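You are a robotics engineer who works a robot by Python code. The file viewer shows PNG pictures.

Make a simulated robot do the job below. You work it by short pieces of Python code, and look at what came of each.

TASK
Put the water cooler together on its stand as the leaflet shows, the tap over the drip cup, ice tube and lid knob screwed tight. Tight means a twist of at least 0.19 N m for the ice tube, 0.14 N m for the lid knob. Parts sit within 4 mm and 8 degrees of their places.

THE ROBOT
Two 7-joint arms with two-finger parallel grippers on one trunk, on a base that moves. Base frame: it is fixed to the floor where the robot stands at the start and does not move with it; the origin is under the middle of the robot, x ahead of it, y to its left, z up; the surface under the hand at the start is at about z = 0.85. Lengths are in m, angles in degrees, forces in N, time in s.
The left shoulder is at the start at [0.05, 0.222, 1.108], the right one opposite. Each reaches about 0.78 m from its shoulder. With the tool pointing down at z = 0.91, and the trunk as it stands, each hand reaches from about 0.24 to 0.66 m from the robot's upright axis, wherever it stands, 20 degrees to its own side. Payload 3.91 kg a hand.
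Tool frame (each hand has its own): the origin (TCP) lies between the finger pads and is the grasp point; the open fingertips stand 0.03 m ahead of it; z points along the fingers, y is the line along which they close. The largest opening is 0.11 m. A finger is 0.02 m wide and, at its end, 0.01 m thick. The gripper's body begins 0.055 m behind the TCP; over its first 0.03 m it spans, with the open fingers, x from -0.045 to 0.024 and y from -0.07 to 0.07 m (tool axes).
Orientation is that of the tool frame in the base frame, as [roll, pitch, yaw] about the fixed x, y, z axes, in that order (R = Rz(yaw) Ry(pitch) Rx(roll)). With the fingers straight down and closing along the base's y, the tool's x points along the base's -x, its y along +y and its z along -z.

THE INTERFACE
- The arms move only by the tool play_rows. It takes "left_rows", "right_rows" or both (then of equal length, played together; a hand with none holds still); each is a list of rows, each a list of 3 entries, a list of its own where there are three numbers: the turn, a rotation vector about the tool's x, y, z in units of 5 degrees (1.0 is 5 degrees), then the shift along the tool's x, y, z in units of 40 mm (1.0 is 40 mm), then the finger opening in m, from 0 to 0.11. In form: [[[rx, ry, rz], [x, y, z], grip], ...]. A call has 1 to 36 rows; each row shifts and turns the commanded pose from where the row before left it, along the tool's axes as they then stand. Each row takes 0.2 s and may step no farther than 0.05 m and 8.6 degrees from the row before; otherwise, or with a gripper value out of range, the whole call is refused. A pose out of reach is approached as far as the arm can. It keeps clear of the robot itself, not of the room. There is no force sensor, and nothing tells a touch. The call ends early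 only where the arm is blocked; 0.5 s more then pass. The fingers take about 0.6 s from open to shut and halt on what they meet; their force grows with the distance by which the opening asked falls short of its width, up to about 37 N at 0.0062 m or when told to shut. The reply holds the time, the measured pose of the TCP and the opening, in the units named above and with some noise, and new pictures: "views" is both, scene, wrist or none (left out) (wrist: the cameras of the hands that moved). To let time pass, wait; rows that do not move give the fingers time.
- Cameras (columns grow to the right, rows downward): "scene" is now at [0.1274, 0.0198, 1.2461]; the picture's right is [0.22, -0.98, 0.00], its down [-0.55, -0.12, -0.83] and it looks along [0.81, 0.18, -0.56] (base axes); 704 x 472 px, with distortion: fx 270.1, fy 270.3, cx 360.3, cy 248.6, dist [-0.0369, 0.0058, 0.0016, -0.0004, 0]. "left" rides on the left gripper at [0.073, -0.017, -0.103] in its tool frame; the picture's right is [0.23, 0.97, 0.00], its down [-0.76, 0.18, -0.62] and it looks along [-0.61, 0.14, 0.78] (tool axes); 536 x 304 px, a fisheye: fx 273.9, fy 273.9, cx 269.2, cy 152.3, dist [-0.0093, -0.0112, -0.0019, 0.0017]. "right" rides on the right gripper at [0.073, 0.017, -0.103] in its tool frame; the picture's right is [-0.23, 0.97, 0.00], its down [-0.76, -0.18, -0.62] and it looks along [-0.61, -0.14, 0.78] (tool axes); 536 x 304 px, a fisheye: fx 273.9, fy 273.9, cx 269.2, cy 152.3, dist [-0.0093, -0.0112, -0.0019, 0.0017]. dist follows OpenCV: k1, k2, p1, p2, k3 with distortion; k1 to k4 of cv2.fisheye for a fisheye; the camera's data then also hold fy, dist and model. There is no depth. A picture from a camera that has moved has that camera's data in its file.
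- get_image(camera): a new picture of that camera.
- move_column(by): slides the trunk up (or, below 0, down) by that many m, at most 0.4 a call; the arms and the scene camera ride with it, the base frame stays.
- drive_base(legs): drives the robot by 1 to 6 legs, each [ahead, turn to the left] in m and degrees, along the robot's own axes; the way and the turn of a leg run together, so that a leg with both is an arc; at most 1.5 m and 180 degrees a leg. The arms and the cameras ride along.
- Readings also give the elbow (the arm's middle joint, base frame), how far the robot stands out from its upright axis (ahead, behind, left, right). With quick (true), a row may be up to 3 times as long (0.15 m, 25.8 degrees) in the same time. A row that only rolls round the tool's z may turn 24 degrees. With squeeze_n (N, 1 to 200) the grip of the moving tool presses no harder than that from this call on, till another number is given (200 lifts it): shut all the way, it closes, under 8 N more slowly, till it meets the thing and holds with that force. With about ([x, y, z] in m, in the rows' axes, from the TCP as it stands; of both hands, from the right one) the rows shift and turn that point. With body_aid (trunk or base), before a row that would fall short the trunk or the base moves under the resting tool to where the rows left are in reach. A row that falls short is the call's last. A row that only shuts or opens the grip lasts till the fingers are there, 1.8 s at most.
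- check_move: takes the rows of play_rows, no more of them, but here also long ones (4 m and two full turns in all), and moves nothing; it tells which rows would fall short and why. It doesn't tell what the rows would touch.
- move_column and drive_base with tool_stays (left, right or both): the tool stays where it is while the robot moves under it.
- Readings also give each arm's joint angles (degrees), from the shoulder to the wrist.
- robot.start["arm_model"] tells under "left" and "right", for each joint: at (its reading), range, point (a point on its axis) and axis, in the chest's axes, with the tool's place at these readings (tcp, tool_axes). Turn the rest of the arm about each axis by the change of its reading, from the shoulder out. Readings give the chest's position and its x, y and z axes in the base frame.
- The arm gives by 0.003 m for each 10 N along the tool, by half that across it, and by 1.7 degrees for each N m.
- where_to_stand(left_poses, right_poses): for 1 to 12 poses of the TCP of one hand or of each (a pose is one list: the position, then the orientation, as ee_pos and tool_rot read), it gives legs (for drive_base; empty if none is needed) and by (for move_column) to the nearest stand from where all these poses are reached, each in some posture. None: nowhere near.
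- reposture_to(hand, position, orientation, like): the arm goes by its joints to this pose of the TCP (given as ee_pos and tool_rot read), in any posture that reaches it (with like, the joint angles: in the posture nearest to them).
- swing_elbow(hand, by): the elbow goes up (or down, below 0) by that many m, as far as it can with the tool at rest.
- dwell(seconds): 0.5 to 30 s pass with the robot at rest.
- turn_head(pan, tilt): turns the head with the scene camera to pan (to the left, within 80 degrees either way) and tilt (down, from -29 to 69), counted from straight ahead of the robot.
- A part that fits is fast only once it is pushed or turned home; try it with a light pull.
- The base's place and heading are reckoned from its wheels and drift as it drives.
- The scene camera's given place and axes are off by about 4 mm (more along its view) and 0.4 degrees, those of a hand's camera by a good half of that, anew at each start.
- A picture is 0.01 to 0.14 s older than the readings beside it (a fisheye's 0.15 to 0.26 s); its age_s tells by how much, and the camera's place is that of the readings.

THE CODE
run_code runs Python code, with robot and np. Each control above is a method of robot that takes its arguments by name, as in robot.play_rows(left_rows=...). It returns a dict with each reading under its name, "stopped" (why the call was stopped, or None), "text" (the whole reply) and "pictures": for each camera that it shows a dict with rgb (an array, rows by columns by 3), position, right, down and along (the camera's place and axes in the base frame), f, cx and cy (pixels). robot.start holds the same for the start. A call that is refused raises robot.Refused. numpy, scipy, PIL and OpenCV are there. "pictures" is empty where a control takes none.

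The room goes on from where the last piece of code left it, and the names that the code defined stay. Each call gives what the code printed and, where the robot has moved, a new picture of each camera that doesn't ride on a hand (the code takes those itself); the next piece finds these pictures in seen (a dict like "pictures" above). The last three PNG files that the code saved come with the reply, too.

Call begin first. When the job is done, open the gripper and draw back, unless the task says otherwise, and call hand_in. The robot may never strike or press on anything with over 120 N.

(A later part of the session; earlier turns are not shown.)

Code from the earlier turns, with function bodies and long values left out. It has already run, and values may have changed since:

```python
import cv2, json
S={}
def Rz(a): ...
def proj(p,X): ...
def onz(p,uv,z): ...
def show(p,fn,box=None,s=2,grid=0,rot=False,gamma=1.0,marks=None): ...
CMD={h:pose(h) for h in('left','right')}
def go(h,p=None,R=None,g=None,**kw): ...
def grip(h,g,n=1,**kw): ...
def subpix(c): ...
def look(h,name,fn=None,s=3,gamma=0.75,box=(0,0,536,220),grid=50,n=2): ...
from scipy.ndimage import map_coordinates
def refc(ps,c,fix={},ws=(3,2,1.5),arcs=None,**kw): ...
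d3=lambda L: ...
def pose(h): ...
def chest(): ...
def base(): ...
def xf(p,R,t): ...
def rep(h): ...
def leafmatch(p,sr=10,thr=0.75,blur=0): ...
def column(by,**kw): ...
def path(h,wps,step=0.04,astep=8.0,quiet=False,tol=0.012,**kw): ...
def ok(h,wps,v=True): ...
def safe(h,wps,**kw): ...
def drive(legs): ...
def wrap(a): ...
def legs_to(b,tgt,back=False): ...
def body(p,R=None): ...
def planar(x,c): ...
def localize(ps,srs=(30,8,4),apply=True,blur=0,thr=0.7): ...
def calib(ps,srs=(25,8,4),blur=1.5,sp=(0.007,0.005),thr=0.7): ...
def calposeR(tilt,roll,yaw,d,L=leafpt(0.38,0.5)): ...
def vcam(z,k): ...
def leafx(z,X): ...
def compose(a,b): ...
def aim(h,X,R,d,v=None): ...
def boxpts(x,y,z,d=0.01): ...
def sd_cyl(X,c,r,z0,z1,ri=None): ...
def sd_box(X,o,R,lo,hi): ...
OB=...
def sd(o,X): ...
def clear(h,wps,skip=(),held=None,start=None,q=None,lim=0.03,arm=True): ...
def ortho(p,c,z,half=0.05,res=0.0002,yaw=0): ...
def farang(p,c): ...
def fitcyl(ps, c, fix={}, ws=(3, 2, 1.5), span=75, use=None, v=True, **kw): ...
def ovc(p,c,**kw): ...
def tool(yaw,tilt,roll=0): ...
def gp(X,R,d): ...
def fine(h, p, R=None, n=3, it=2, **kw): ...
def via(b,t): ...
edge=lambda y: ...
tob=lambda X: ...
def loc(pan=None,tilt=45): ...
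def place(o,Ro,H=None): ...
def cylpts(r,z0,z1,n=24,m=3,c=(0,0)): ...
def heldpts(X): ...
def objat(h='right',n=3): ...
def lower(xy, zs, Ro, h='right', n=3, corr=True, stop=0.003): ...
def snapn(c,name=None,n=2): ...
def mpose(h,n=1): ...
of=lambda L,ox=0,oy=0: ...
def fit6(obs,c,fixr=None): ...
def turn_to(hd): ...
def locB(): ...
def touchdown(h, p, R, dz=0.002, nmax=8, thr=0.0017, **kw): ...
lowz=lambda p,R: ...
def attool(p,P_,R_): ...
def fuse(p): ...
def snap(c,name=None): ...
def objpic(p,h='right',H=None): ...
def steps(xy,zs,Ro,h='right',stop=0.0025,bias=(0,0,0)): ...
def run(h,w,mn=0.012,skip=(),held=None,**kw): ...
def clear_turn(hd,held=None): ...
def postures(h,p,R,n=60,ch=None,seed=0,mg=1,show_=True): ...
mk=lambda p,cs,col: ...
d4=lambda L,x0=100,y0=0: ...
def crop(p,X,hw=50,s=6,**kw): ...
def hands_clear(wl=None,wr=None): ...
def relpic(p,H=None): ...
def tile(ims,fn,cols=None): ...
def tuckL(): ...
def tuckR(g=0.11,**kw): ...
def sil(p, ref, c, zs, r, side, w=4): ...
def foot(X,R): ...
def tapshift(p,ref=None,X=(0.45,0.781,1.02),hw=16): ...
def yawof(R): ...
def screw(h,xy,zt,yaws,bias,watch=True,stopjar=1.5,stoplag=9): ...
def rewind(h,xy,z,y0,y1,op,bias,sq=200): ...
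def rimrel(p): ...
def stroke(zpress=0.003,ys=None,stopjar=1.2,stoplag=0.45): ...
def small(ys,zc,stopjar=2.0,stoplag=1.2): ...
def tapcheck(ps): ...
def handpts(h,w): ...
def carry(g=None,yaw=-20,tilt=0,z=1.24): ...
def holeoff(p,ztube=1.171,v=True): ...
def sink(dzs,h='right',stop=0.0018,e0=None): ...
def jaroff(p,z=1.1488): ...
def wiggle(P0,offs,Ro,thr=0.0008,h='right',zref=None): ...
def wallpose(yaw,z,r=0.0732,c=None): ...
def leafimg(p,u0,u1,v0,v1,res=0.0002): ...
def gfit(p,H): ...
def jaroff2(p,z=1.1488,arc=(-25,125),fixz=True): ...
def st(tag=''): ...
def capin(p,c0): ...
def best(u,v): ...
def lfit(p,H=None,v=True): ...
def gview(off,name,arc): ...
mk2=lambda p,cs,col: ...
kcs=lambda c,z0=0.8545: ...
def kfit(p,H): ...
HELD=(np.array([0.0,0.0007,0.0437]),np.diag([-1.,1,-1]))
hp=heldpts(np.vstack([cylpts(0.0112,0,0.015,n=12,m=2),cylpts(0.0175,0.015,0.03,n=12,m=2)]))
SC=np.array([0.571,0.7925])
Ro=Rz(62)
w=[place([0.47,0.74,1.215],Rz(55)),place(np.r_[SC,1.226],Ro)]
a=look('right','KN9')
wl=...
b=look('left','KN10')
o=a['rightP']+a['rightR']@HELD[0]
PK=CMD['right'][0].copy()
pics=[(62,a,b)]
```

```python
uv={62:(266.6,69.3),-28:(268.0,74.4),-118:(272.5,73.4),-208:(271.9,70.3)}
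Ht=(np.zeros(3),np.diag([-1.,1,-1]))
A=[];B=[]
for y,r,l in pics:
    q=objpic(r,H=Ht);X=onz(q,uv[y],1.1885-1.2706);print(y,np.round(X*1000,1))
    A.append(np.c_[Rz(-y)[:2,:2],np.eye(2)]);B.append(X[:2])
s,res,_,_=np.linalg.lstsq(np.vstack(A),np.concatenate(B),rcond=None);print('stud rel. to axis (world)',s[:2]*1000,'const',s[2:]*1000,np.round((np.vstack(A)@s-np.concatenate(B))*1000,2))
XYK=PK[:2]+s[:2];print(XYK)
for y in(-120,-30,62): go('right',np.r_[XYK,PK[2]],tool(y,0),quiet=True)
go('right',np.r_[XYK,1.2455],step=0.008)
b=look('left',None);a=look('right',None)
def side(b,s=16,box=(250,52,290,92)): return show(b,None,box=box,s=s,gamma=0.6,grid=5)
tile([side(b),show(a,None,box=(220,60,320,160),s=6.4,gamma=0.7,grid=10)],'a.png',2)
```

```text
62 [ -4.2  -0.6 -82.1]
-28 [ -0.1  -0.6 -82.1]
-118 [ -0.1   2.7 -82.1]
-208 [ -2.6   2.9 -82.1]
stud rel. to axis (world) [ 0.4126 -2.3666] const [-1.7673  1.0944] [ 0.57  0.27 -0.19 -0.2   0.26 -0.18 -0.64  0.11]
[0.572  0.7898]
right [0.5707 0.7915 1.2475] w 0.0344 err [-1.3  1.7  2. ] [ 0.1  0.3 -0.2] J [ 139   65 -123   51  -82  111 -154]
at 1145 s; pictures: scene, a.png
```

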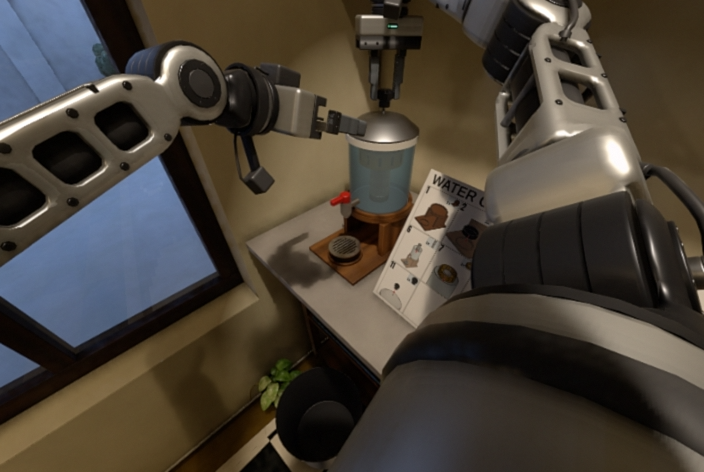

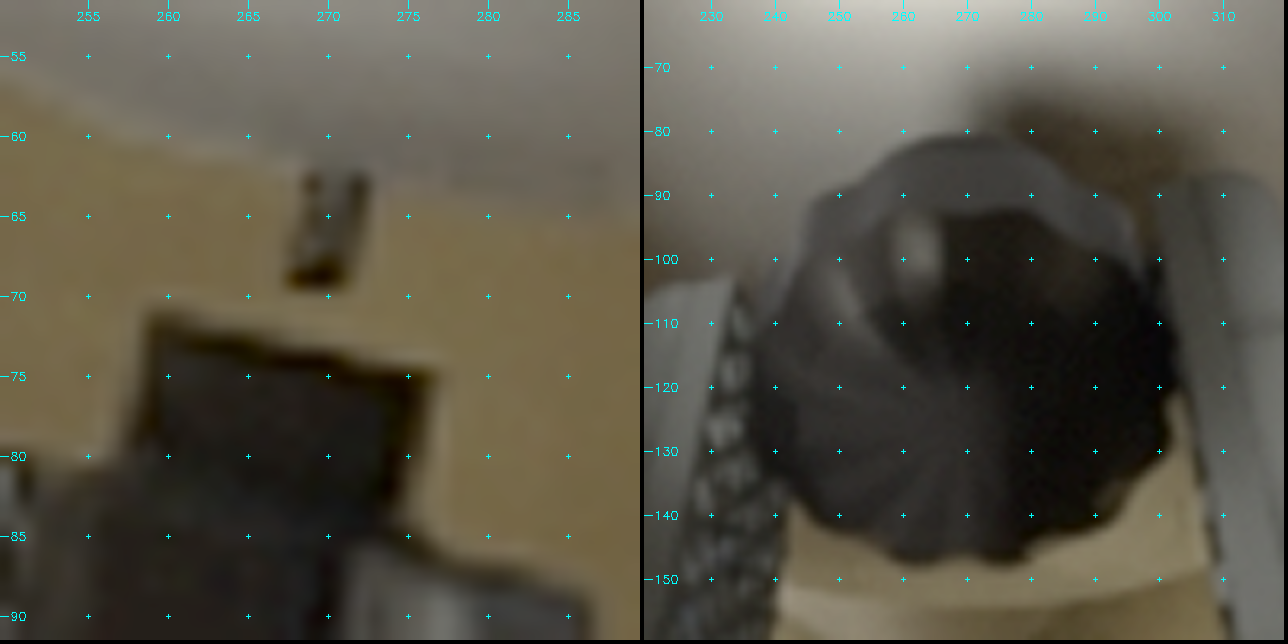

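```python
XYK=XYK+0.0007*np.array([-0.386,0.922])
ims=[]
for z in np.arange(1.243,1.229,-0.0015):
    go('right',np.r_[XYK,z],quiet=True);p=st();b=snap('left');ims.append(side(b,11))
    if p['rightP'][2]-z>0.003: break
tile(ims,'a.png',4)
```

```text
cmd 1.243 obj z 1.1999 lag [0.5 2.2 0.6] [ 0.1  0.3 -0.2] w 0.0344
 cmd 1.2415 obj z 1.1983 lag [-0.2  1.5  0.4] [ 0.2  0.3 -0.3] w 0.0344
 cmd 1.24 obj z 1.197 lag [0.  0.9 0.6] [ 0.2  0.3 -0.2] w 0.0344
 cmd 1.2385 obj z 1.1952 lag [-0.1  0.7  0.4] [ 0.1  0.2 -0.2] w 0.0344
 cmd 1.237 obj z 1.1947 lag [0.1 0.6 1.3] [ 0.1  0.2 -0.2] w 0.0344
 cmd 1.2355 obj z 1.1926 lag [-0.7  1.3  0.8] [ 0.1  0.2 -0.2] w 0.0344
 cmd 1.234 obj z 1.1923 lag [-1.   0.8  2. ] [ 0.1 -0.1 -0.1] w 0.0344
 cmd 1.2325 obj z 1.1923 lag [-1.1  0.7  3.5] [ 0.1 -0.1 -0.1] w 0.0344
at 1153 s; pictures: scene, a.png
```

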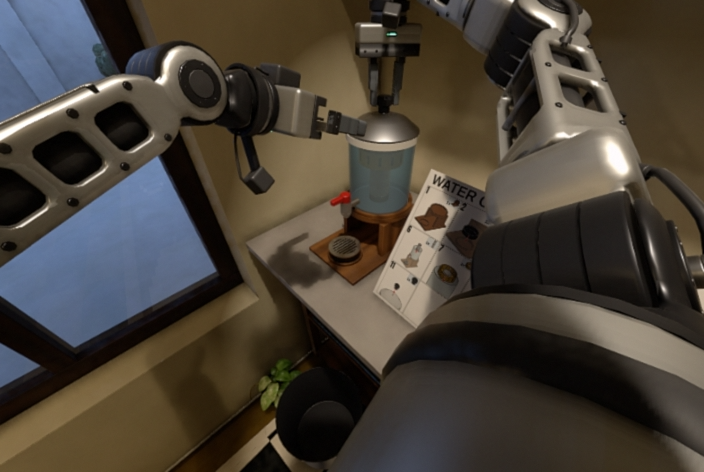

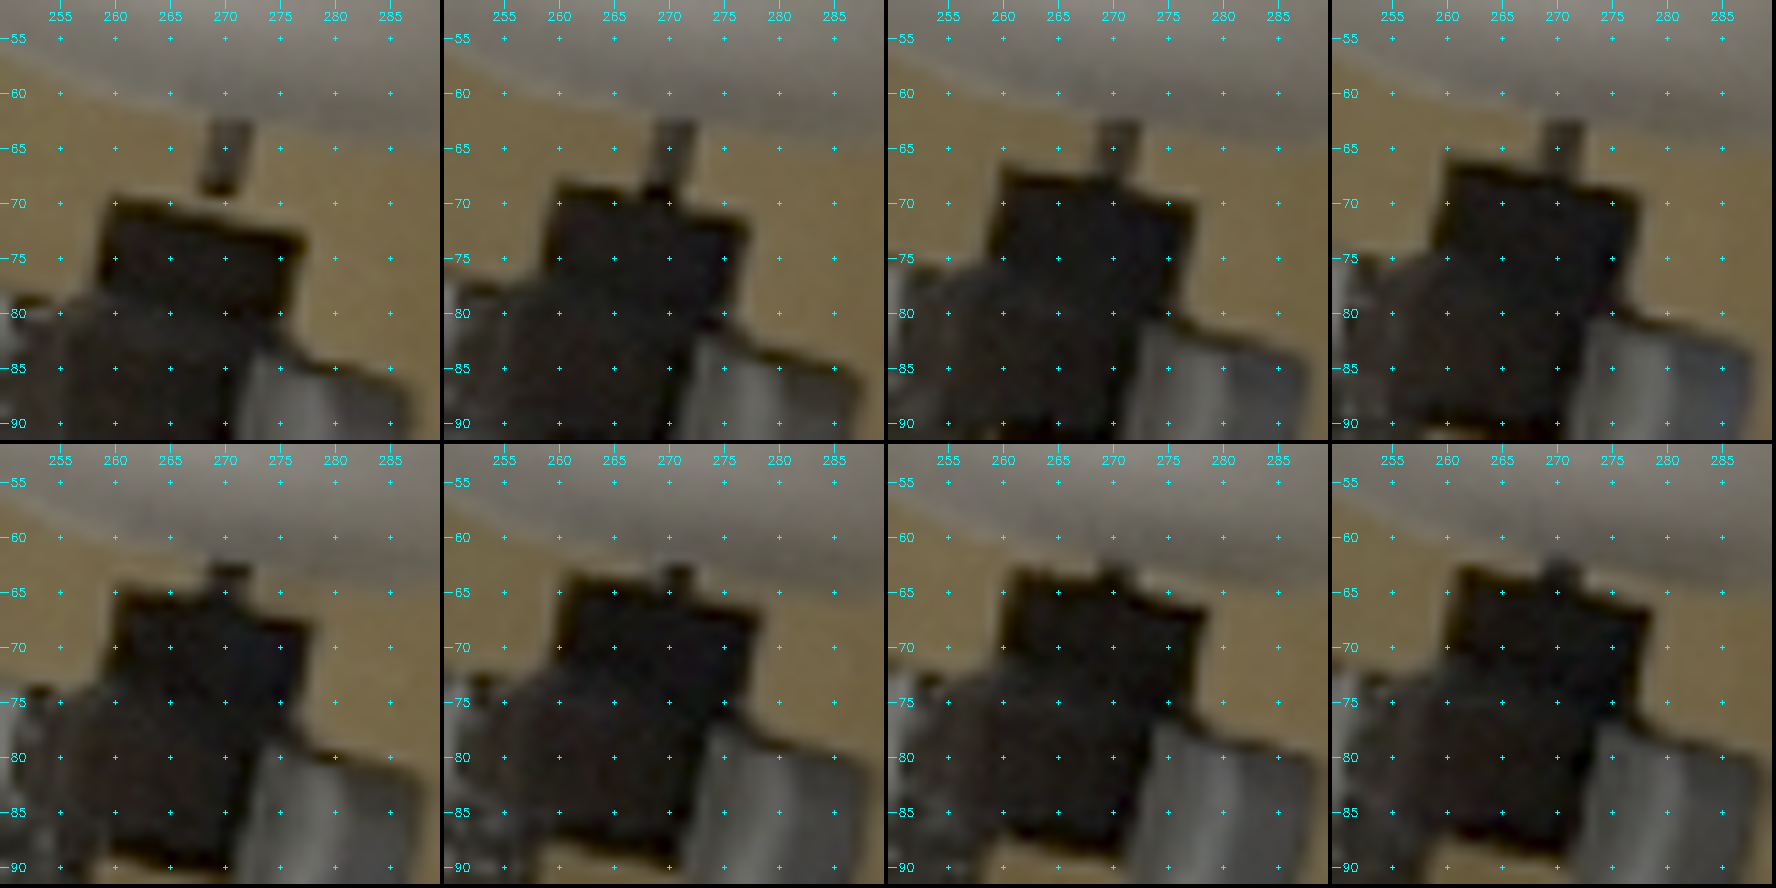

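```python
REFS=snapn('scene',None,2)
def tapsh(p,X=(0.445,0.784,1.033),hw=9):
    u,v=proj(REFS,X).astype(int);f=lambda q:(q['rgb'].astype(np.float32)@np.array([1,-0.6,-0.1],np.float32))
    i,j,s=subpix(cv2.matchTemplate(f(p)[v-hw-10:v+hw+11,u-hw-14:u+hw+15],f(REFS)[v-hw:v+hw+1,u-hw:u+hw+1],cv2.TM_CCOEFF_NORMED))
    return round(float(i-14),1),round(float(j-10),1)
def gap(b):
    # brightness profile along the knob's axis, beside the stud: returns the row of the knob's lower edge and of the dome
    im=b['rgb'].astype(float)@np.array([.5,.5,0]);t=np.arange(-6,8,0.1);out=[]
    for o in(-6.5,-5.5,-4.5,4.5,5.5,6.5):
        c=np.array([270.3,63.0])+o*np.array([0.98,0.2]);out.append(map_coordinates(im,(c+t[:,None]*np.array([-0.2,0.98]))[:,::-1].T,order=1))
    pr=np.mean(out,0);th=(pr[:20].mean()*0.45+pr[-20:].mean()*0.55);k=np.where(pr<th)[0][0];return round(t[k]*1.27,1)
def kscrew(ys,zc,stoplag=0.6,pics=None):
    for y in ys:
        go('right',np.r_[XYK,zc],tool(y,0),quiet=True,astep=6);p=snapn('right',None,1);b=snap('left');lag=wrap(yawof(p['rightR'])-y)
        print(f'yaw {y} z {p["rightP"][2]:.4f} push {(p["rightP"][2]-zc)*1000:.1f} xy',np.round((p['rightP'][:2]-XYK)*1000,1),f'lag {lag:.2f} gap {gap(b)} tap',tapsh(snap('scene')),'w',S['right_gripper_width'],'J7',S['right_joint angles'][6])
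        if pics is not None: pics.append((y,p,b))
        if lag>stoplag: print('STOP');break
    return y
print(gap(snap('left')))
KP=[];y=kscrew(range(47,-254,-30),1.2325,pics=KP)
tile([side(b,8) for _,p,b in KP],'a.png',6)
```

```text
2.0
yaw 47 z 1.2358 push 3.3 xy [-0.8  1.2] lag 0.23 gap 1.9 tap (-0.1, 0.0) w 0.0344 J7 -138.7
yaw 17 z 1.2360 push 3.5 xy [-1.7  0.9] lag 0.25 gap 1.9 tap (-0.1, 0.0) w 0.0344 J7 -108.6
yaw -13 z 1.2359 push 3.4 xy [-1.2  0.4] lag 0.28 gap 1.7 tap (0.0, -0.8) w 0.0344 J7 -79.0
yaw -43 z 1.2355 push 3.0 xy [-1.   0.7] lag 0.21 gap 1.3 tap (-0.1, -0.9) w 0.0344 J7 -48.9
yaw -73 z 1.2353 push 2.8 xy [-1.5  1.3] lag 0.15 gap 1.3 tap (-0.1, 0.1) w 0.0344 J7 -18.7
yaw -103 z 1.2354 push 2.9 xy [-1.2  0.6] lag 0.05 gap 1.1 tap (-0.1, 0.0) w 0.0344 J7 11.5
yaw -133 z 1.2350 push 2.5 xy [-2.1  0.3] lag -0.05 gap 1.0 tap (-0.1, -1.0) w 0.0344 J7 41.3
yaw -163 z 1.2345 push 2.0 xy [-2.1  0.4] lag 0.05 gap 1.0 tap (-0.2, -1.1) w 0.0344 J7 71.2
yaw -193 z 1.2352 push 2.7 xy [-2.  1.] lag 0.16 gap 1.0 tap (0.0, -0.8) w 0.0344 J7 100.9
yaw -223 z 1.2349 push 2.4 xy [-1.  1.] lag 0.24 gap 1.0 tap (-0.1, -0.8) w 0.0344 J7 130.8
yaw -253 z 1.2359 push 3.4 xy [-1.4  0.7] lag 0.00 gap 1.1 tap (-0.1, -0.8) w 0.0344 J7 161.2
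scaled 0.977366255144033
at 1173 s; pictures: scene, a.png
```

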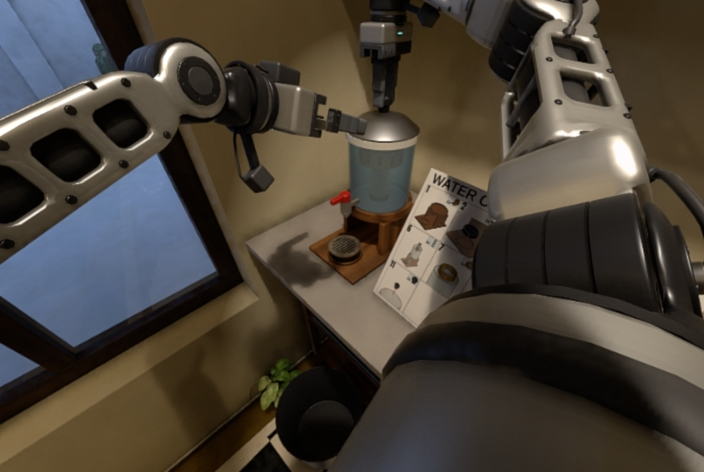

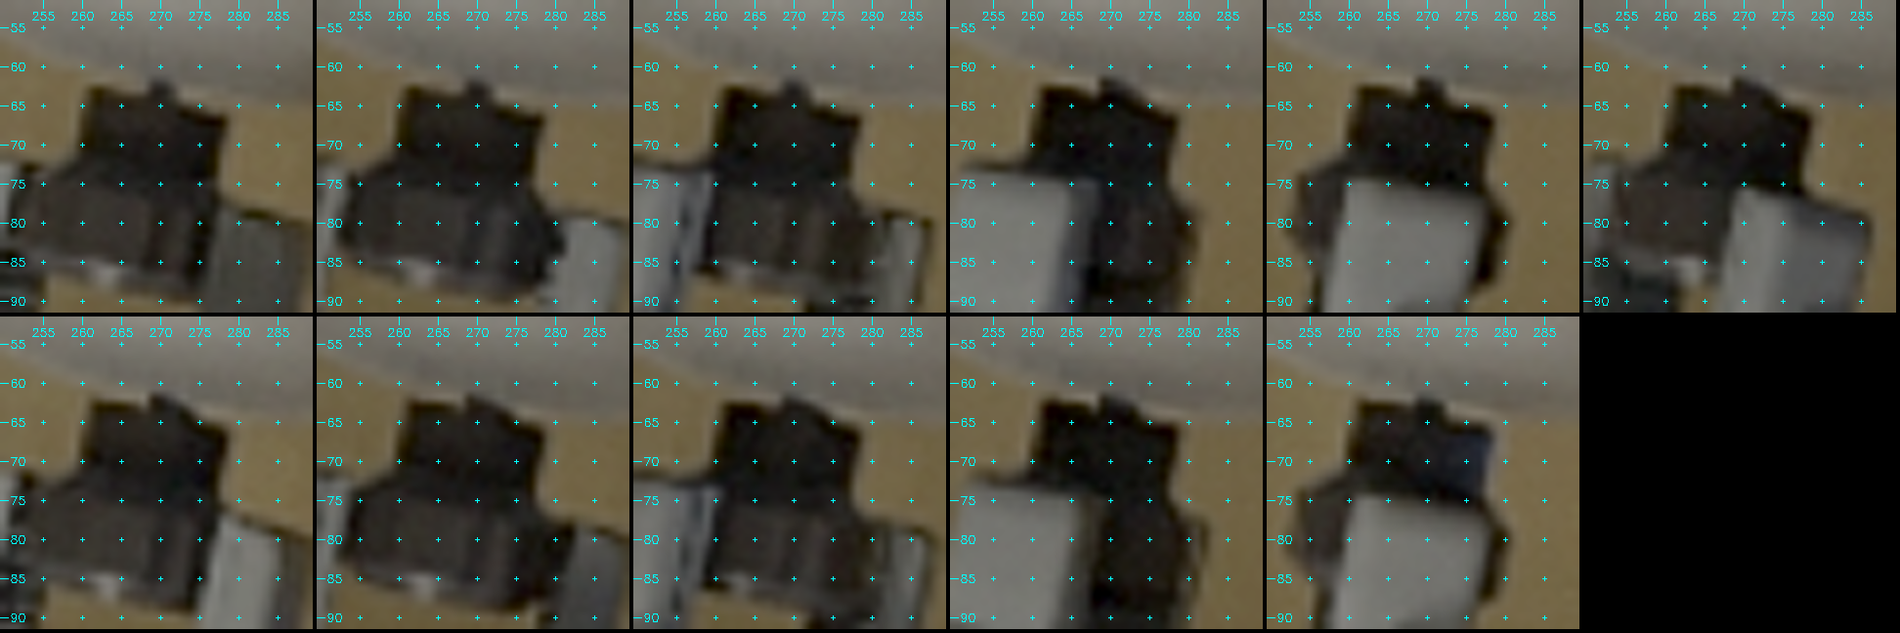

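```python
def gap2(b):
    im=b['rgb'].astype(float);t=np.arange(-7,8,0.1)
    def prof(os,w):
        return np.mean([map_coordinates(im@np.array(w),((np.array([270.3,63.0])+o*np.array([0.98,0.2]))+t[:,None]*np.array([-0.2,0.98]))[:,::-1].T,order=1) for o in os],0)
    pr=prof(list(np.arange(-20,-11.5,0.5))+list(np.arange(12,20.5,0.5)),[-0.6,0,1]);a,c=pr[5:25].mean(),pr[100:120].mean();d=t[25]+((pr[25:100]-c)/(a-c)).sum()*0.1
    pr=prof(list(np.arange(-7,-3.9,0.5))+list(np.arange(4,7.1,0.5)),[1,0.3,0]);a,c=pr[40:62].max(),pr[115:135].mean();k=t[55]+np.clip((pr[55:115]-c)/(a-c),0,1.2).sum()*0.1
    return round(d*1.27,2),round(k*1.27,2),round((k-d)*1.27,2)
for y,p,b in KP: print(y,gap2(b))
def hp_(b,box):
    x0,y0,x1,y1=box;g=b['rgb'].astype(np.float32).mean(2);d=cv2.GaussianBlur(g,(0,0),0.8)-cv2.GaussianBlur(g,(0,0),4)
    d=np.clip(128+d*25,0,255).astype(np.uint8)[y0:y1,x0:x1];return np.dstack([cv2.resize(d,None,fx=3,fy=3,interpolation=cv2.INTER_CUBIC)]*3)
tile([hp_(p,(150,0,390,110)) for y,p,b in KP[::2]],'a.png',2)
tile([show(p,None,box=(130,0,410,200),s=2.2) for y,p,b in KP[::2]],'b.png',3)
```

```text
47 (np.float64(-1.56), np.float64(1.8), np.float64(3.35))
17 (np.float64(-1.27), np.float64(1.7), np.float64(2.97))
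-13 (np.float64(-1.3), np.float64(1.53), np.float64(2.84))
-43 (np.float64(-1.62), np.float64(1.18), np.float64(2.8))
-73 (np.float64(-1.6), np.float64(1.19), np.float64(2.8))
-103 (np.float64(-1.79), np.float64(0.97), np.float64(2.77))
-133 (np.float64(-1.65), np.float64(0.89), np.float64(2.54))
-163 (np.float64(-1.57), np.float64(0.85), np.float64(2.43))
-193 (np.float64(-1.53), np.float64(0.92), np.float64(2.46))
-223 (np.float64(-1.68), np.float64(0.81), np.float64(2.49))
-253 (np.float64(-1.67), np.float64(1.0), np.float64(2.67))
at 1173 s; pictures: a.png, b.png
```

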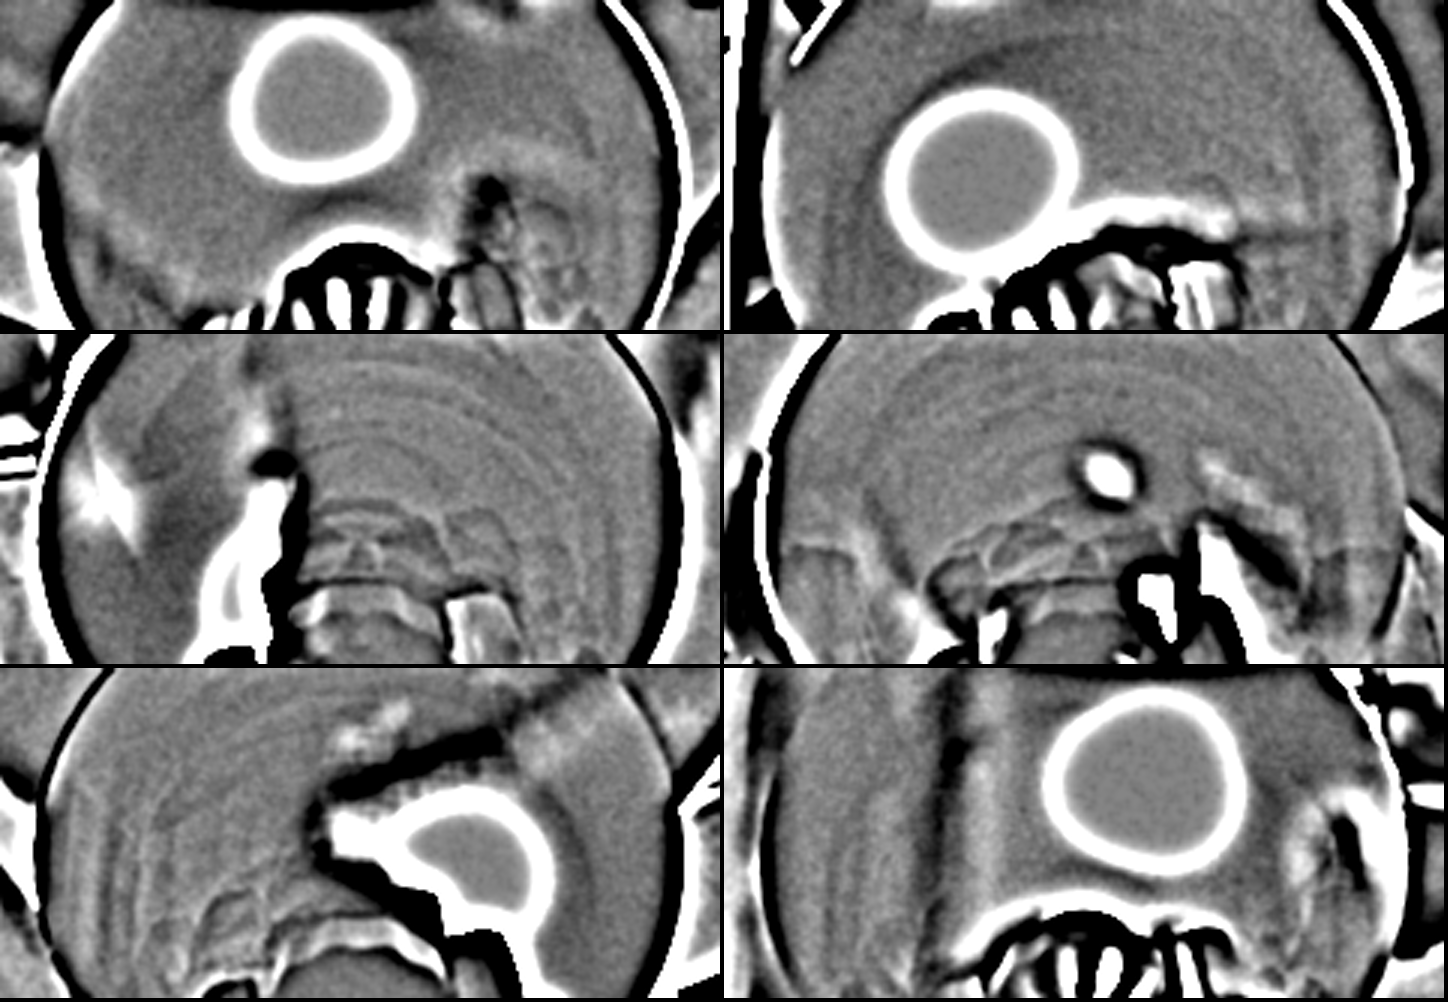

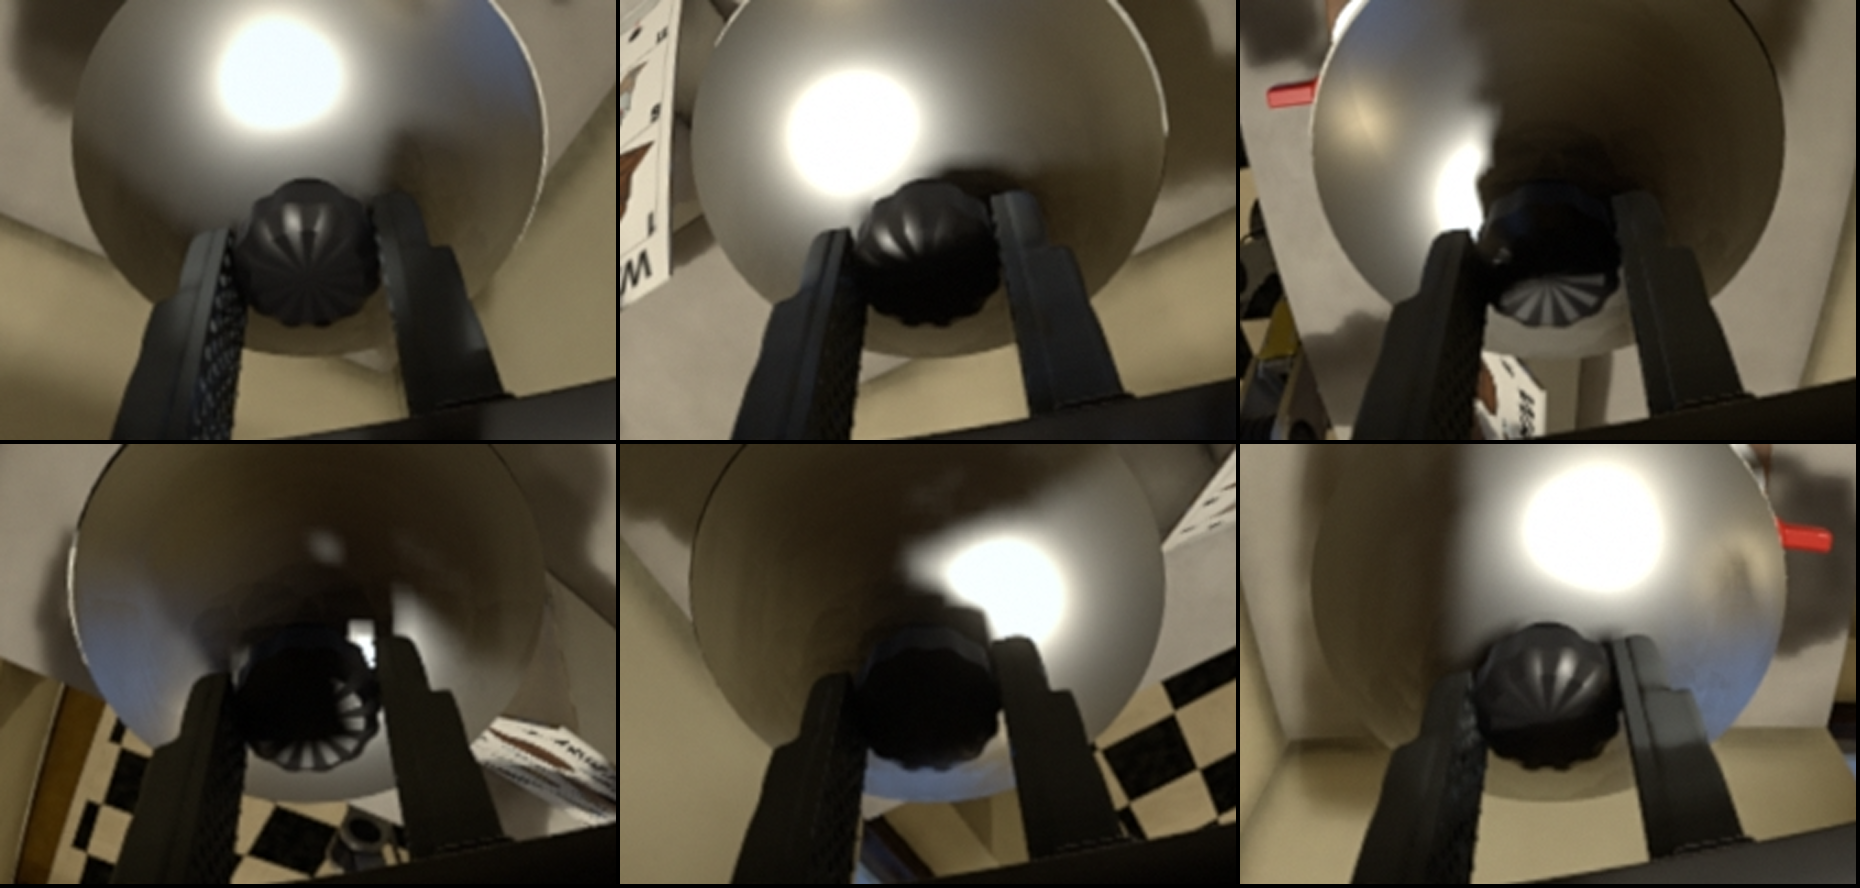

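```python
def krewind(y0,z,y1=62):
    go('right',np.r_[XYK,z],tool(y0,0),quiet=True);grip('right',0.056)
    n=int(abs(y1-y0)//100)+1;path('right',[(np.r_[XYK,z],tool(y,0)) for y in np.linspace(y0,y1,n+1)[1:]],quiet=True)
krewind(-253,1.2345)
L=[]
for y in range(47,-254,-30):
    go('right',np.r_[XYK,1.2345],tool(y,0),quiet=True,astep=6);p=snapn('right',None,1);L.append([y,wrap(yawof(p['rightR'])-y),*((p['rightP']-CMD['right'][0])*1000)])
L=np.array(L);print(L.round(2));print(L.mean(0).round(2),L.std(0).round(2))
krewind(-253,1.2345)
a=look('right',None);b=look('left',None);print(gap2(b))
H1=(np.array([0,0,0.0437]),np.diag([-1.,1,-1]));c,q,E=kfit(a,H1)
tile([side(b),show(a,None,box=(220,60,320,160),s=6.4,gamma=0.7,grid=10)],'a.png',2)
```

```text
grip right 0.0561
[[  47.      0.17   -0.96    1.02    1.  ]
 [  17.      0.22   -0.66    1.03    0.7 ]
 [ -13.      0.1    -0.97    0.77    0.51]
 [ -43.     -0.22   -1.04    0.96    1.02]
 [ -73.      0.03   -1.43    1.78    1.36]
 [-103.     -0.05   -0.34    1.67    1.05]
 [-133.     -0.05   -0.35    1.52    1.9 ]
 [-163.      0.04   -0.7     1.94    1.69]
 [-193.     -0.11   -0.52    1.45    0.52]
 [-223.      0.19   -0.49    1.24    0.25]
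 [-253.      0.06   -0.18    1.38    1.42]]
[-103.      0.03   -0.69    1.34    1.04] [94.87  0.13  0.36  0.36  0.5 ]
grip right 0.0561
(np.float64(-1.43), np.float64(1.44), np.float64(2.87))
knob [ 0.   0.4 26.5 17.6] 0.59 155
at 1212 s; pictures: scene, a.png
```

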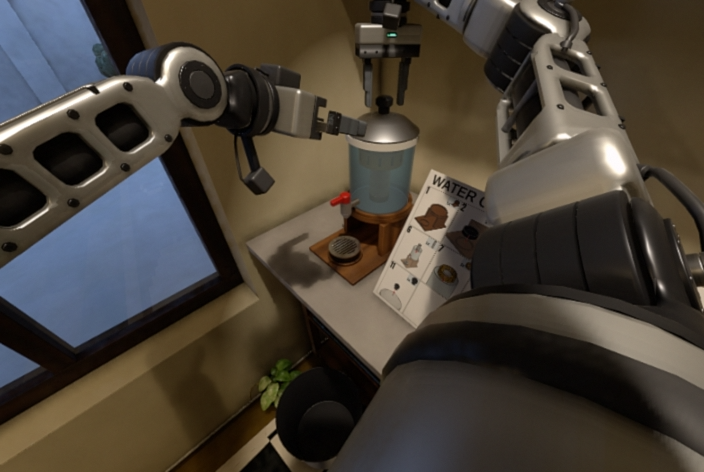

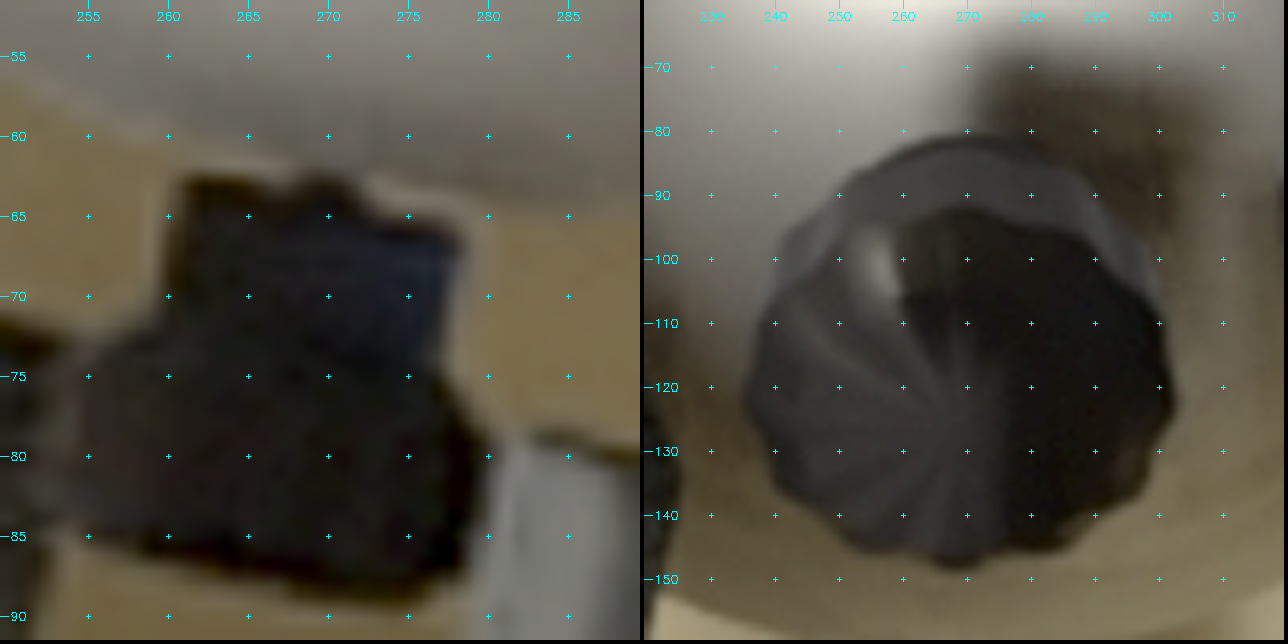

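```python
grip('right',0,squeeze_n=30)
go('right',np.r_[XYK,1.2305],tool(62,0),quiet=True,step=0.003);st()
def kscrew(ys,zc,stoplag=0.6,pics=None):
    for y in ys:
        go('right',np.r_[XYK,zc],tool(y,0),quiet=True,astep=5);p=snapn('right',None,1);b=snap('left');lag=wrap(yawof(p['rightR'])-y)
        print(f'yaw {y} z {p["rightP"][2]:.4f} push {(p["rightP"][2]-zc)*1000-1:.1f} xy',np.round((p['rightP'][:2]-XYK)*1000,1),f'lag {lag:.2f} gap {gap2(b)[2]} tap',tapsh(snap('scene')),'w',S['right_gripper_width'],'J7',S['right_joint angles'][6])
        if pics is not None: pics.append((y,p,b))
        if lag>stoplag: print('STOP');break
    return y
KP=[];y=kscrew(range(42,-259,-20),1.2305,pics=KP,stoplag=0.55)
tile([side(b,7) for _,p,b in KP],'a.png',6)
```

```text
grip right 0.0345
 cmd 1.2305 obj z 1.192 lag [-1.1  0.6  5.2] [ 0.5 -0.1  0.1] w 0.0345
yaw 42 z 1.2355 push 4.0 xy [-0.9  0.1] lag 0.28 gap 2.3 tap (-0.4, -0.4) w 0.0345 J7 -133.7
yaw 22 z 1.2359 push 4.4 xy [-0.9  0.4] lag -0.05 gap 2.16 tap (-0.4, -0.4) w 0.0345 J7 -113.5
yaw 2 z 1.2354 push 3.9 xy [-0.8  0.3] lag 0.48 gap 2.2 tap (-0.4, -0.4) w 0.0345 J7 -93.7
yaw -18 z 1.2354 push 3.9 xy [-1.6 -0.1] lag 0.25 gap 1.9 tap (-0.1, 0.0) w 0.0345 J7 -73.6
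yaw -38 z 1.2351 push 3.6 xy [-1.5  0.3] lag 0.02 gap 2.01 tap (-0.2, 0.0) w 0.0345 J7 -53.5
yaw -58 z 1.2352 push 3.7 xy [-1.3 -0. ] lag 0.03 gap 1.77 tap (-0.2, 0.0) w 0.0345 J7 -33.4
yaw -78 z 1.2355 push 4.0 xy [-0.9  0.5] lag 0.25 gap 1.9 tap (-0.1, 0.2) w 0.0345 J7 -13.7
yaw -98 z 1.2350 push 3.5 xy [-1.4 -0.2] lag 0.22 gap 1.92 tap (-0.1, 0.2) w 0.0345 J7 6.5
yaw -118 z 1.2353 push 3.8 xy [-2.1  0.1] lag 0.11 gap 2.01 tap (-0.1, 0.2) w 0.0345 J7 26.7
yaw -138 z 1.2352 push 3.7 xy [-2.1  1.3] lag 0.11 gap 1.96 tap (-0.2, -0.8) w 0.0345 J7 46.3
yaw -158 z 1.2350 push 3.5 xy [-2.2 -0.1] lag 0.12 gap 1.9 tap (-0.2, -0.8) w 0.0345 J7 66.3
yaw -178 z 1.2342 push 2.7 xy [-1.7  0.7] lag 0.31 gap 1.69 tap (-0.2, -0.8) w 0.0345 J7 86.1
yaw -198 z 1.2345 push 3.0 xy [-2.1  1.2] lag 0.21 gap 1.47 tap (-0.4, -0.2) w 0.0345 J7 106.2
yaw -218 z 1.2346 push 3.1 xy [-1.8  0.7] lag 0.14 gap 1.46 tap (-0.4, -0.2) w 0.0345 J7 126.2
yaw -238 z 1.2339 push 2.4 xy [-2.3  1. ] lag 0.24 gap 1.51 tap (-0.4, -0.2) w 0.0345 J7 146.2
yaw -258 z 1.2341 push 2.6 xy [-2.5 -0.1] lag 0.21 gap 1.61 tap (-0.2, 0.1) w 0.0345 J7 166.2
at 1241 s; pictures: scene, a.png
```

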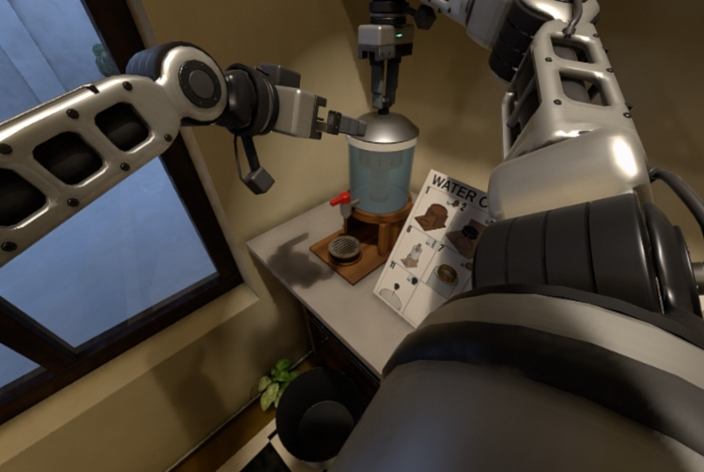

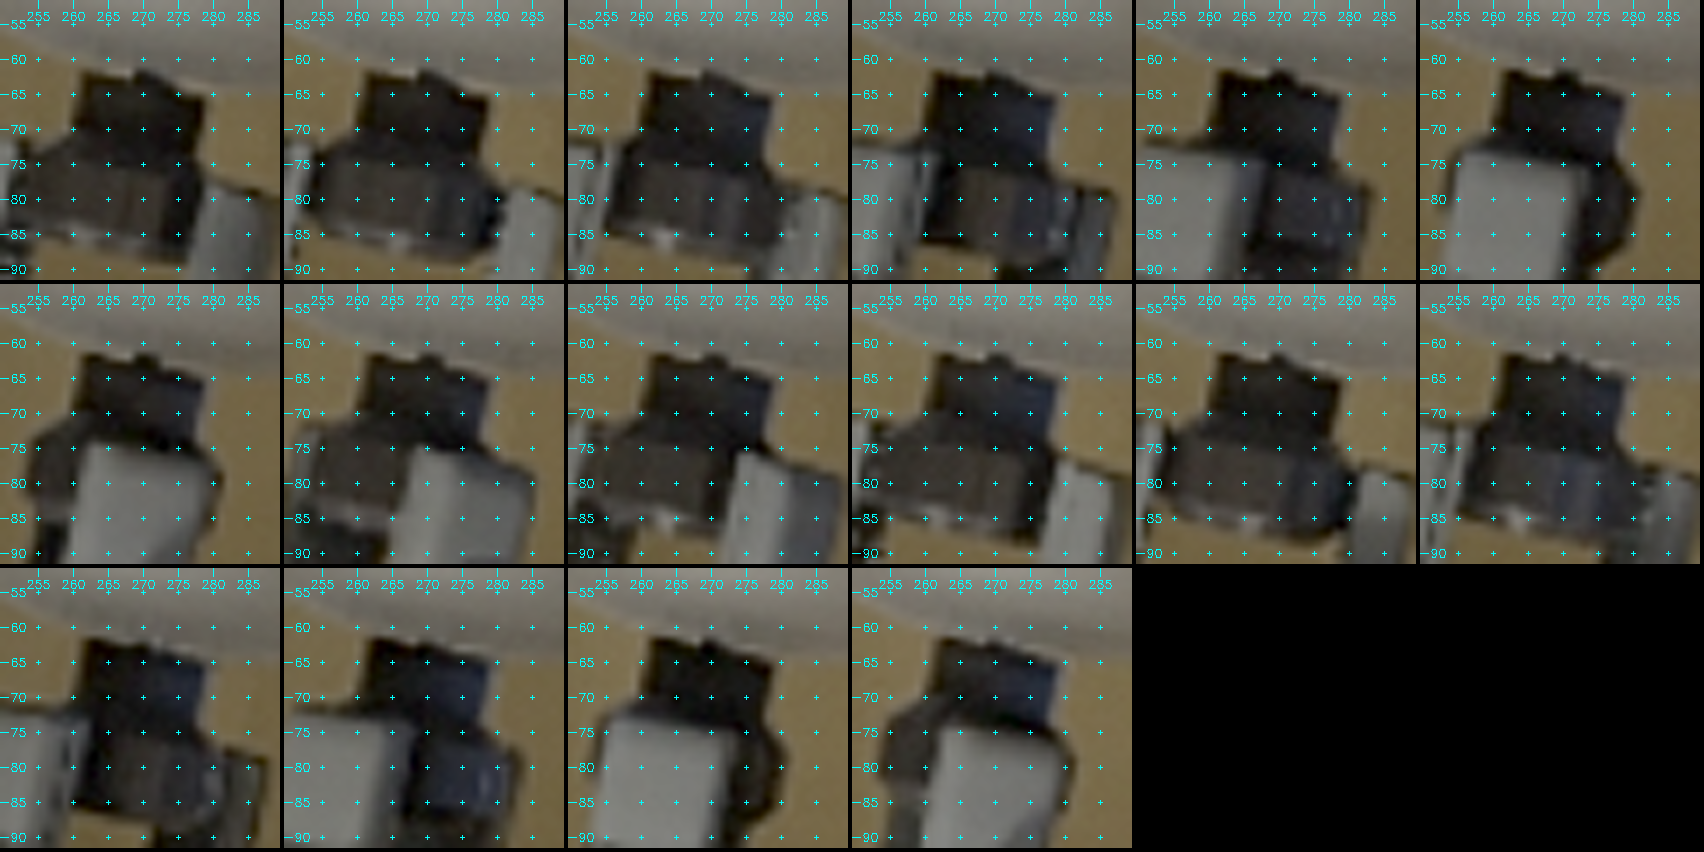

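```python
krewind(-258,1.2335)
a=look('right',None);c,q,E=kfit(a,H1)
grip('right',0,squeeze_n=30)
go('right',np.r_[XYK,1.2293],tool(62,0),quiet=True,step=0.003);st()
KP=[];y=kscrew(range(52,-259,-12),1.2293,pics=KP,stoplag=0.58)
tile([side(b,7) for _,p,b in KP[-12:]],'a.png',6)
```

```text
grip right 0.0561
knob [-0.2  0.5 26.5 17.6] 0.61 156
grip right 0.0344
 cmd 1.2293 obj z 1.1906 lag [-0.9  1.7  5. ] [ 0.2  0.  -0.1] w 0.0344
yaw 52 z 1.2340 push 3.7 xy [-1.8  0.9] lag -0.07 gap 1.76 tap (-0.6, -0.1) w 0.0344 J7 -143.2
yaw 40 z 1.2340 push 3.7 xy [-1.4  1.1] lag 0.33 gap 1.57 tap (-0.6, -0.1) w 0.0344 J7 -131.7
yaw 28 z 1.2341 push 3.8 xy [-1.7  0.8] lag 0.27 gap 1.42 tap (-0.2, -0.6) w 0.0344 J7 -119.6
yaw 16 z 1.2346 push 4.3 xy [-2.   1.2] lag 0.34 gap 1.52 tap (-0.2, -0.6) w 0.0344 J7 -107.7
yaw 4 z 1.2338 push 3.5 xy [-1.4  0.9] lag -0.01 gap 1.26 tap (-0.2, -0.6) w 0.0344 J7 -95.4
yaw -8 z 1.2340 push 3.7 xy [-1.2  1.3] lag 0.30 gap 1.32 tap (-0.1, -0.6) w 0.0344 J7 -83.9
yaw -20 z 1.2337 push 3.4 xy [-1.6 -0. ] lag 0.43 gap 1.42 tap (-0.2, -0.6) w 0.0344 J7 -71.8
yaw -32 z 1.2336 push 3.3 xy [-1.7  0.1] lag 0.09 gap 1.21 tap (-0.2, -0.6) w 0.0344 J7 -59.4
yaw -44 z 1.2340 push 3.7 xy [-1.6  0.3] lag 0.02 gap 1.1 tap (-0.6, -0.1) w 0.0344 J7 -47.5
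yaw -56 z 1.2340 push 3.7 xy [-1.4  0.7] lag 0.15 gap 1.05 tap (-0.6, -0.1) w 0.0344 J7 -35.5
yaw -68 z 1.2347 push 4.4 xy [-1.2  0.1] lag 0.03 gap 1.26 tap (-0.6, -0.1) w 0.0344 J7 -23.4
yaw -80 z 1.2346 push 4.3 xy [-1.5  0.5] lag 0.15 gap 1.3 tap (-0.6, -0.2) w 0.0344 J7 -11.4
yaw -92 z 1.2340 push 3.7 xy [-2.3  0.4] lag 0.08 gap 1.26 tap (-0.5, -0.1) w 0.0344 J7 0.6
yaw -104 z 1.2339 push 3.6 xy [-2.1  0.6] lag 0.34 gap 1.31 tap (-0.5, 0.1) w 0.0344 J7 12.4
yaw -116 z 1.2344 push 4.1 xy [-1.3  0.6] lag 0.12 gap 1.35 tap (-0.5, 0.1) w 0.0344 J7 24.7
yaw -128 z 1.2336 push 3.3 xy [-2.   0.9] lag 0.14 gap 1.04 tap (-0.5, 0.1) w 0.0344 J7 36.8
yaw -140 z 1.2329 push 2.6 xy [-1.2  0.8] lag 0.14 gap 0.95 tap (-0.4, -0.1) w 0.0344 J7 48.6
yaw -152 z 1.2338 push 3.5 xy [-1.8  0.8] lag 0.39 gap 0.95 tap (-0.2, -0.6) w 0.0344 J7 60.2
yaw -164 z 1.2335 push 3.2 xy [-1.9  0.6] lag 0.29 gap 0.87 tap (-0.2, -0.6) w 0.0344 J7 72.2
yaw -176 z 1.2340 push 3.7 xy [-2.   0.6] lag 0.03 gap 0.59 tap (-0.2, -0.6) w 0.0344 J7 84.5
yaw -188 z 1.2339 push 3.6 xy [-1.6  0.2] lag 0.24 gap 0.69 tap (-0.2, -0.6) w 0.0344 J7 96.3
yaw -200 z 1.2337 push 3.4 xy [-1.4  1.1] lag 0.33 gap 0.67 tap (-0.2, -0.6) w 0.0344 J7 108.1
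yaw -212 z 1.2335 push 3.2 xy [-1.   0.4] lag 0.32 gap 0.73 tap (-0.6, -0.2) w 0.0344 J7 120.0
yaw -224 z 1.2338 push 3.5 xy [-1.5  1.6] lag 0.09 gap 0.49 tap (-0.6, -0.2) w 0.0344 J7 132.3
yaw -236 z 1.2336 push 3.3 xy [-1.1  1.4] lag 0.10 gap 0.66 tap (-0.6, -0.2) w 0.0344 J7 144.2
yaw -248 z 1.2334 push 3.1 xy [-1.4  1.3] lag 0.26 gap 0.67 tap (-0.8, -0.2) w 0.0344 J7 156.2
at 1290 s; pictures: scene, a.png
```

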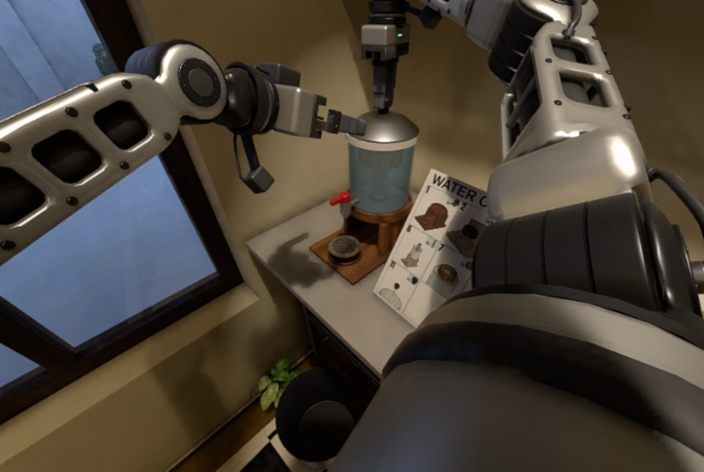

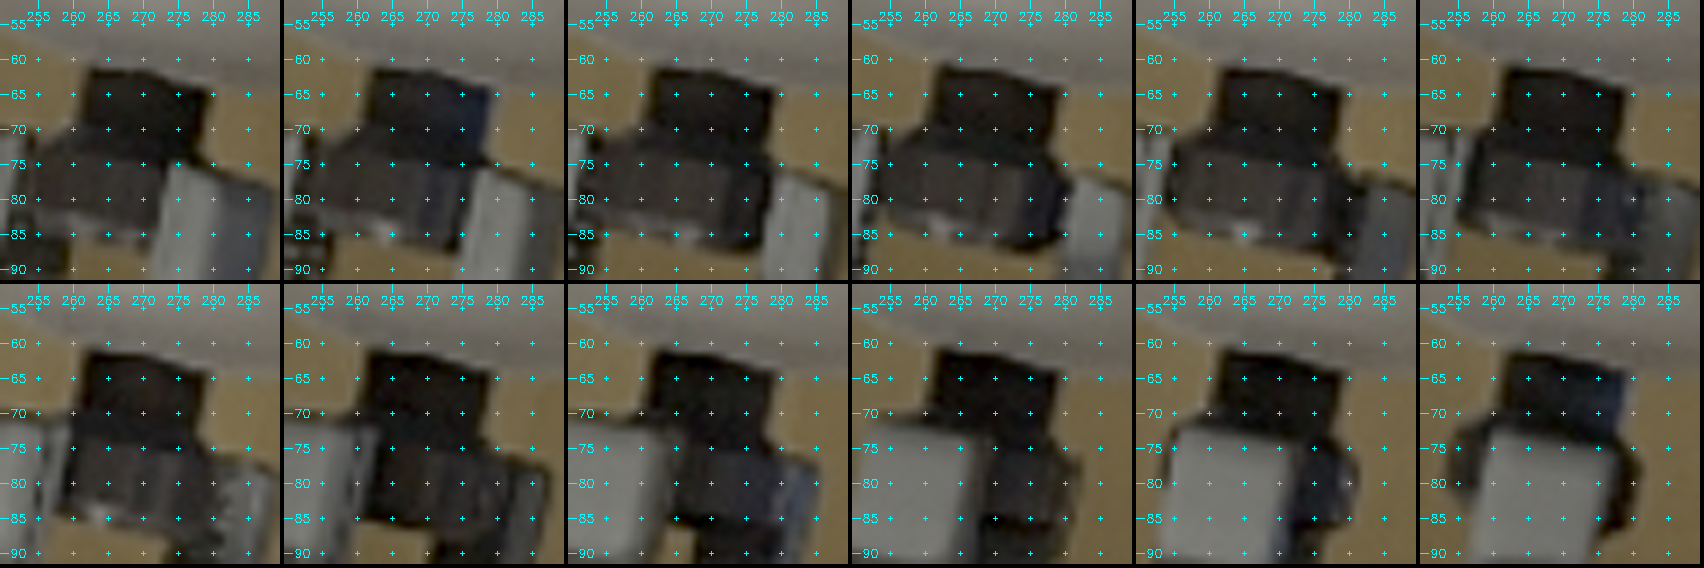

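```python
krewind(-248,1.2327)
a=look('right',None);c,q,E=kfit(a,H1)
grip('right',0,squeeze_n=30)
go('right',np.r_[XYK,1.2283],tool(62,0),quiet=True,step=0.003);st()
KP=[];y=kscrew(range(52,-259,-10),1.2283,pics=KP,stoplag=0.58)
tile([side(b,7) for _,p,b in KP[-12:]],'a.png',6)
```

```text
grip right 0.0564
knob [ 0.1  0.6 26.5 17.6] 0.61 154
grip right 0.0344
 cmd 1.2283 obj z 1.1902 lag [-0.4  1.9  5.6] [0.2 0.2 0.3] w 0.0344
yaw 52 z 1.2339 push 4.6 xy [-0.5  1.7] lag 0.36 gap 0.84 tap (-0.8, 0.7) w 0.0344 J7 -143.5
yaw 42 z 1.2340 push 4.7 xy [-0.8  1.7] lag -0.10 gap 0.87 tap (-0.8, 0.7) w 0.0344 J7 -133.1
yaw 32 z 1.2338 push 4.5 xy [-0.9  1.7] lag 0.02 gap 0.71 tap (-0.8, 0.7) w 0.0344 J7 -123.2
yaw 22 z 1.2332 push 3.9 xy [-1.5  1.1] lag 0.31 gap 0.52 tap (-0.6, 0.1) w 0.0344 J7 -113.7
yaw 12 z 1.2326 push 3.3 xy [-1.4  1. ] lag 0.13 gap 0.5 tap (-0.6, 0.1) w 0.0344 J7 -103.4
yaw 2 z 1.2329 push 3.6 xy [-1.5  0.4] lag 0.17 gap 0.34 tap (-0.6, 0.1) w 0.0344 J7 -93.4
yaw -8 z 1.2326 push 3.3 xy [-0.9  1.2] lag 0.48 gap 0.32 tap (-0.6, 0.1) w 0.0344 J7 -83.6
yaw -18 z 1.2332 push 3.9 xy [-1.3  0.7] lag 0.21 gap 0.29 tap (-0.6, 0.1) w 0.0344 J7 -73.4
yaw -28 z 1.2327 push 3.4 xy [-1.4  0.8] lag 0.00 gap 0.32 tap (-0.6, 0.1) w 0.0344 J7 -63.1
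yaw -38 z 1.2324 push 3.1 xy [-1.5  0.8] lag 0.06 gap 0.59 tap (-0.5, 0.2) w 0.0344 J7 -53.1
yaw -48 z 1.2328 push 3.5 xy [-1.1  0.4] lag -0.04 gap 0.08 tap (-0.5, 0.2) w 0.0344 J7 -43.1
yaw -58 z 1.2322 push 2.9 xy [-1.9  0.9] lag 0.44 gap 0.41 tap (-0.6, 0.2) w 0.0344 J7 -33.5
yaw -68 z 1.2324 push 3.1 xy [-1.3  1.3] lag 0.55 gap 0.31 tap (-0.6, 0.2) w 0.0344 J7 -23.8
yaw -78 z 1.2326 push 3.3 xy [-2.   0.7] lag 0.65 gap 0.65 tap (-2.0, -0.8) w 0.0344 J7 -13.6
STOP
at 1320 s; pictures: scene, a.png
```

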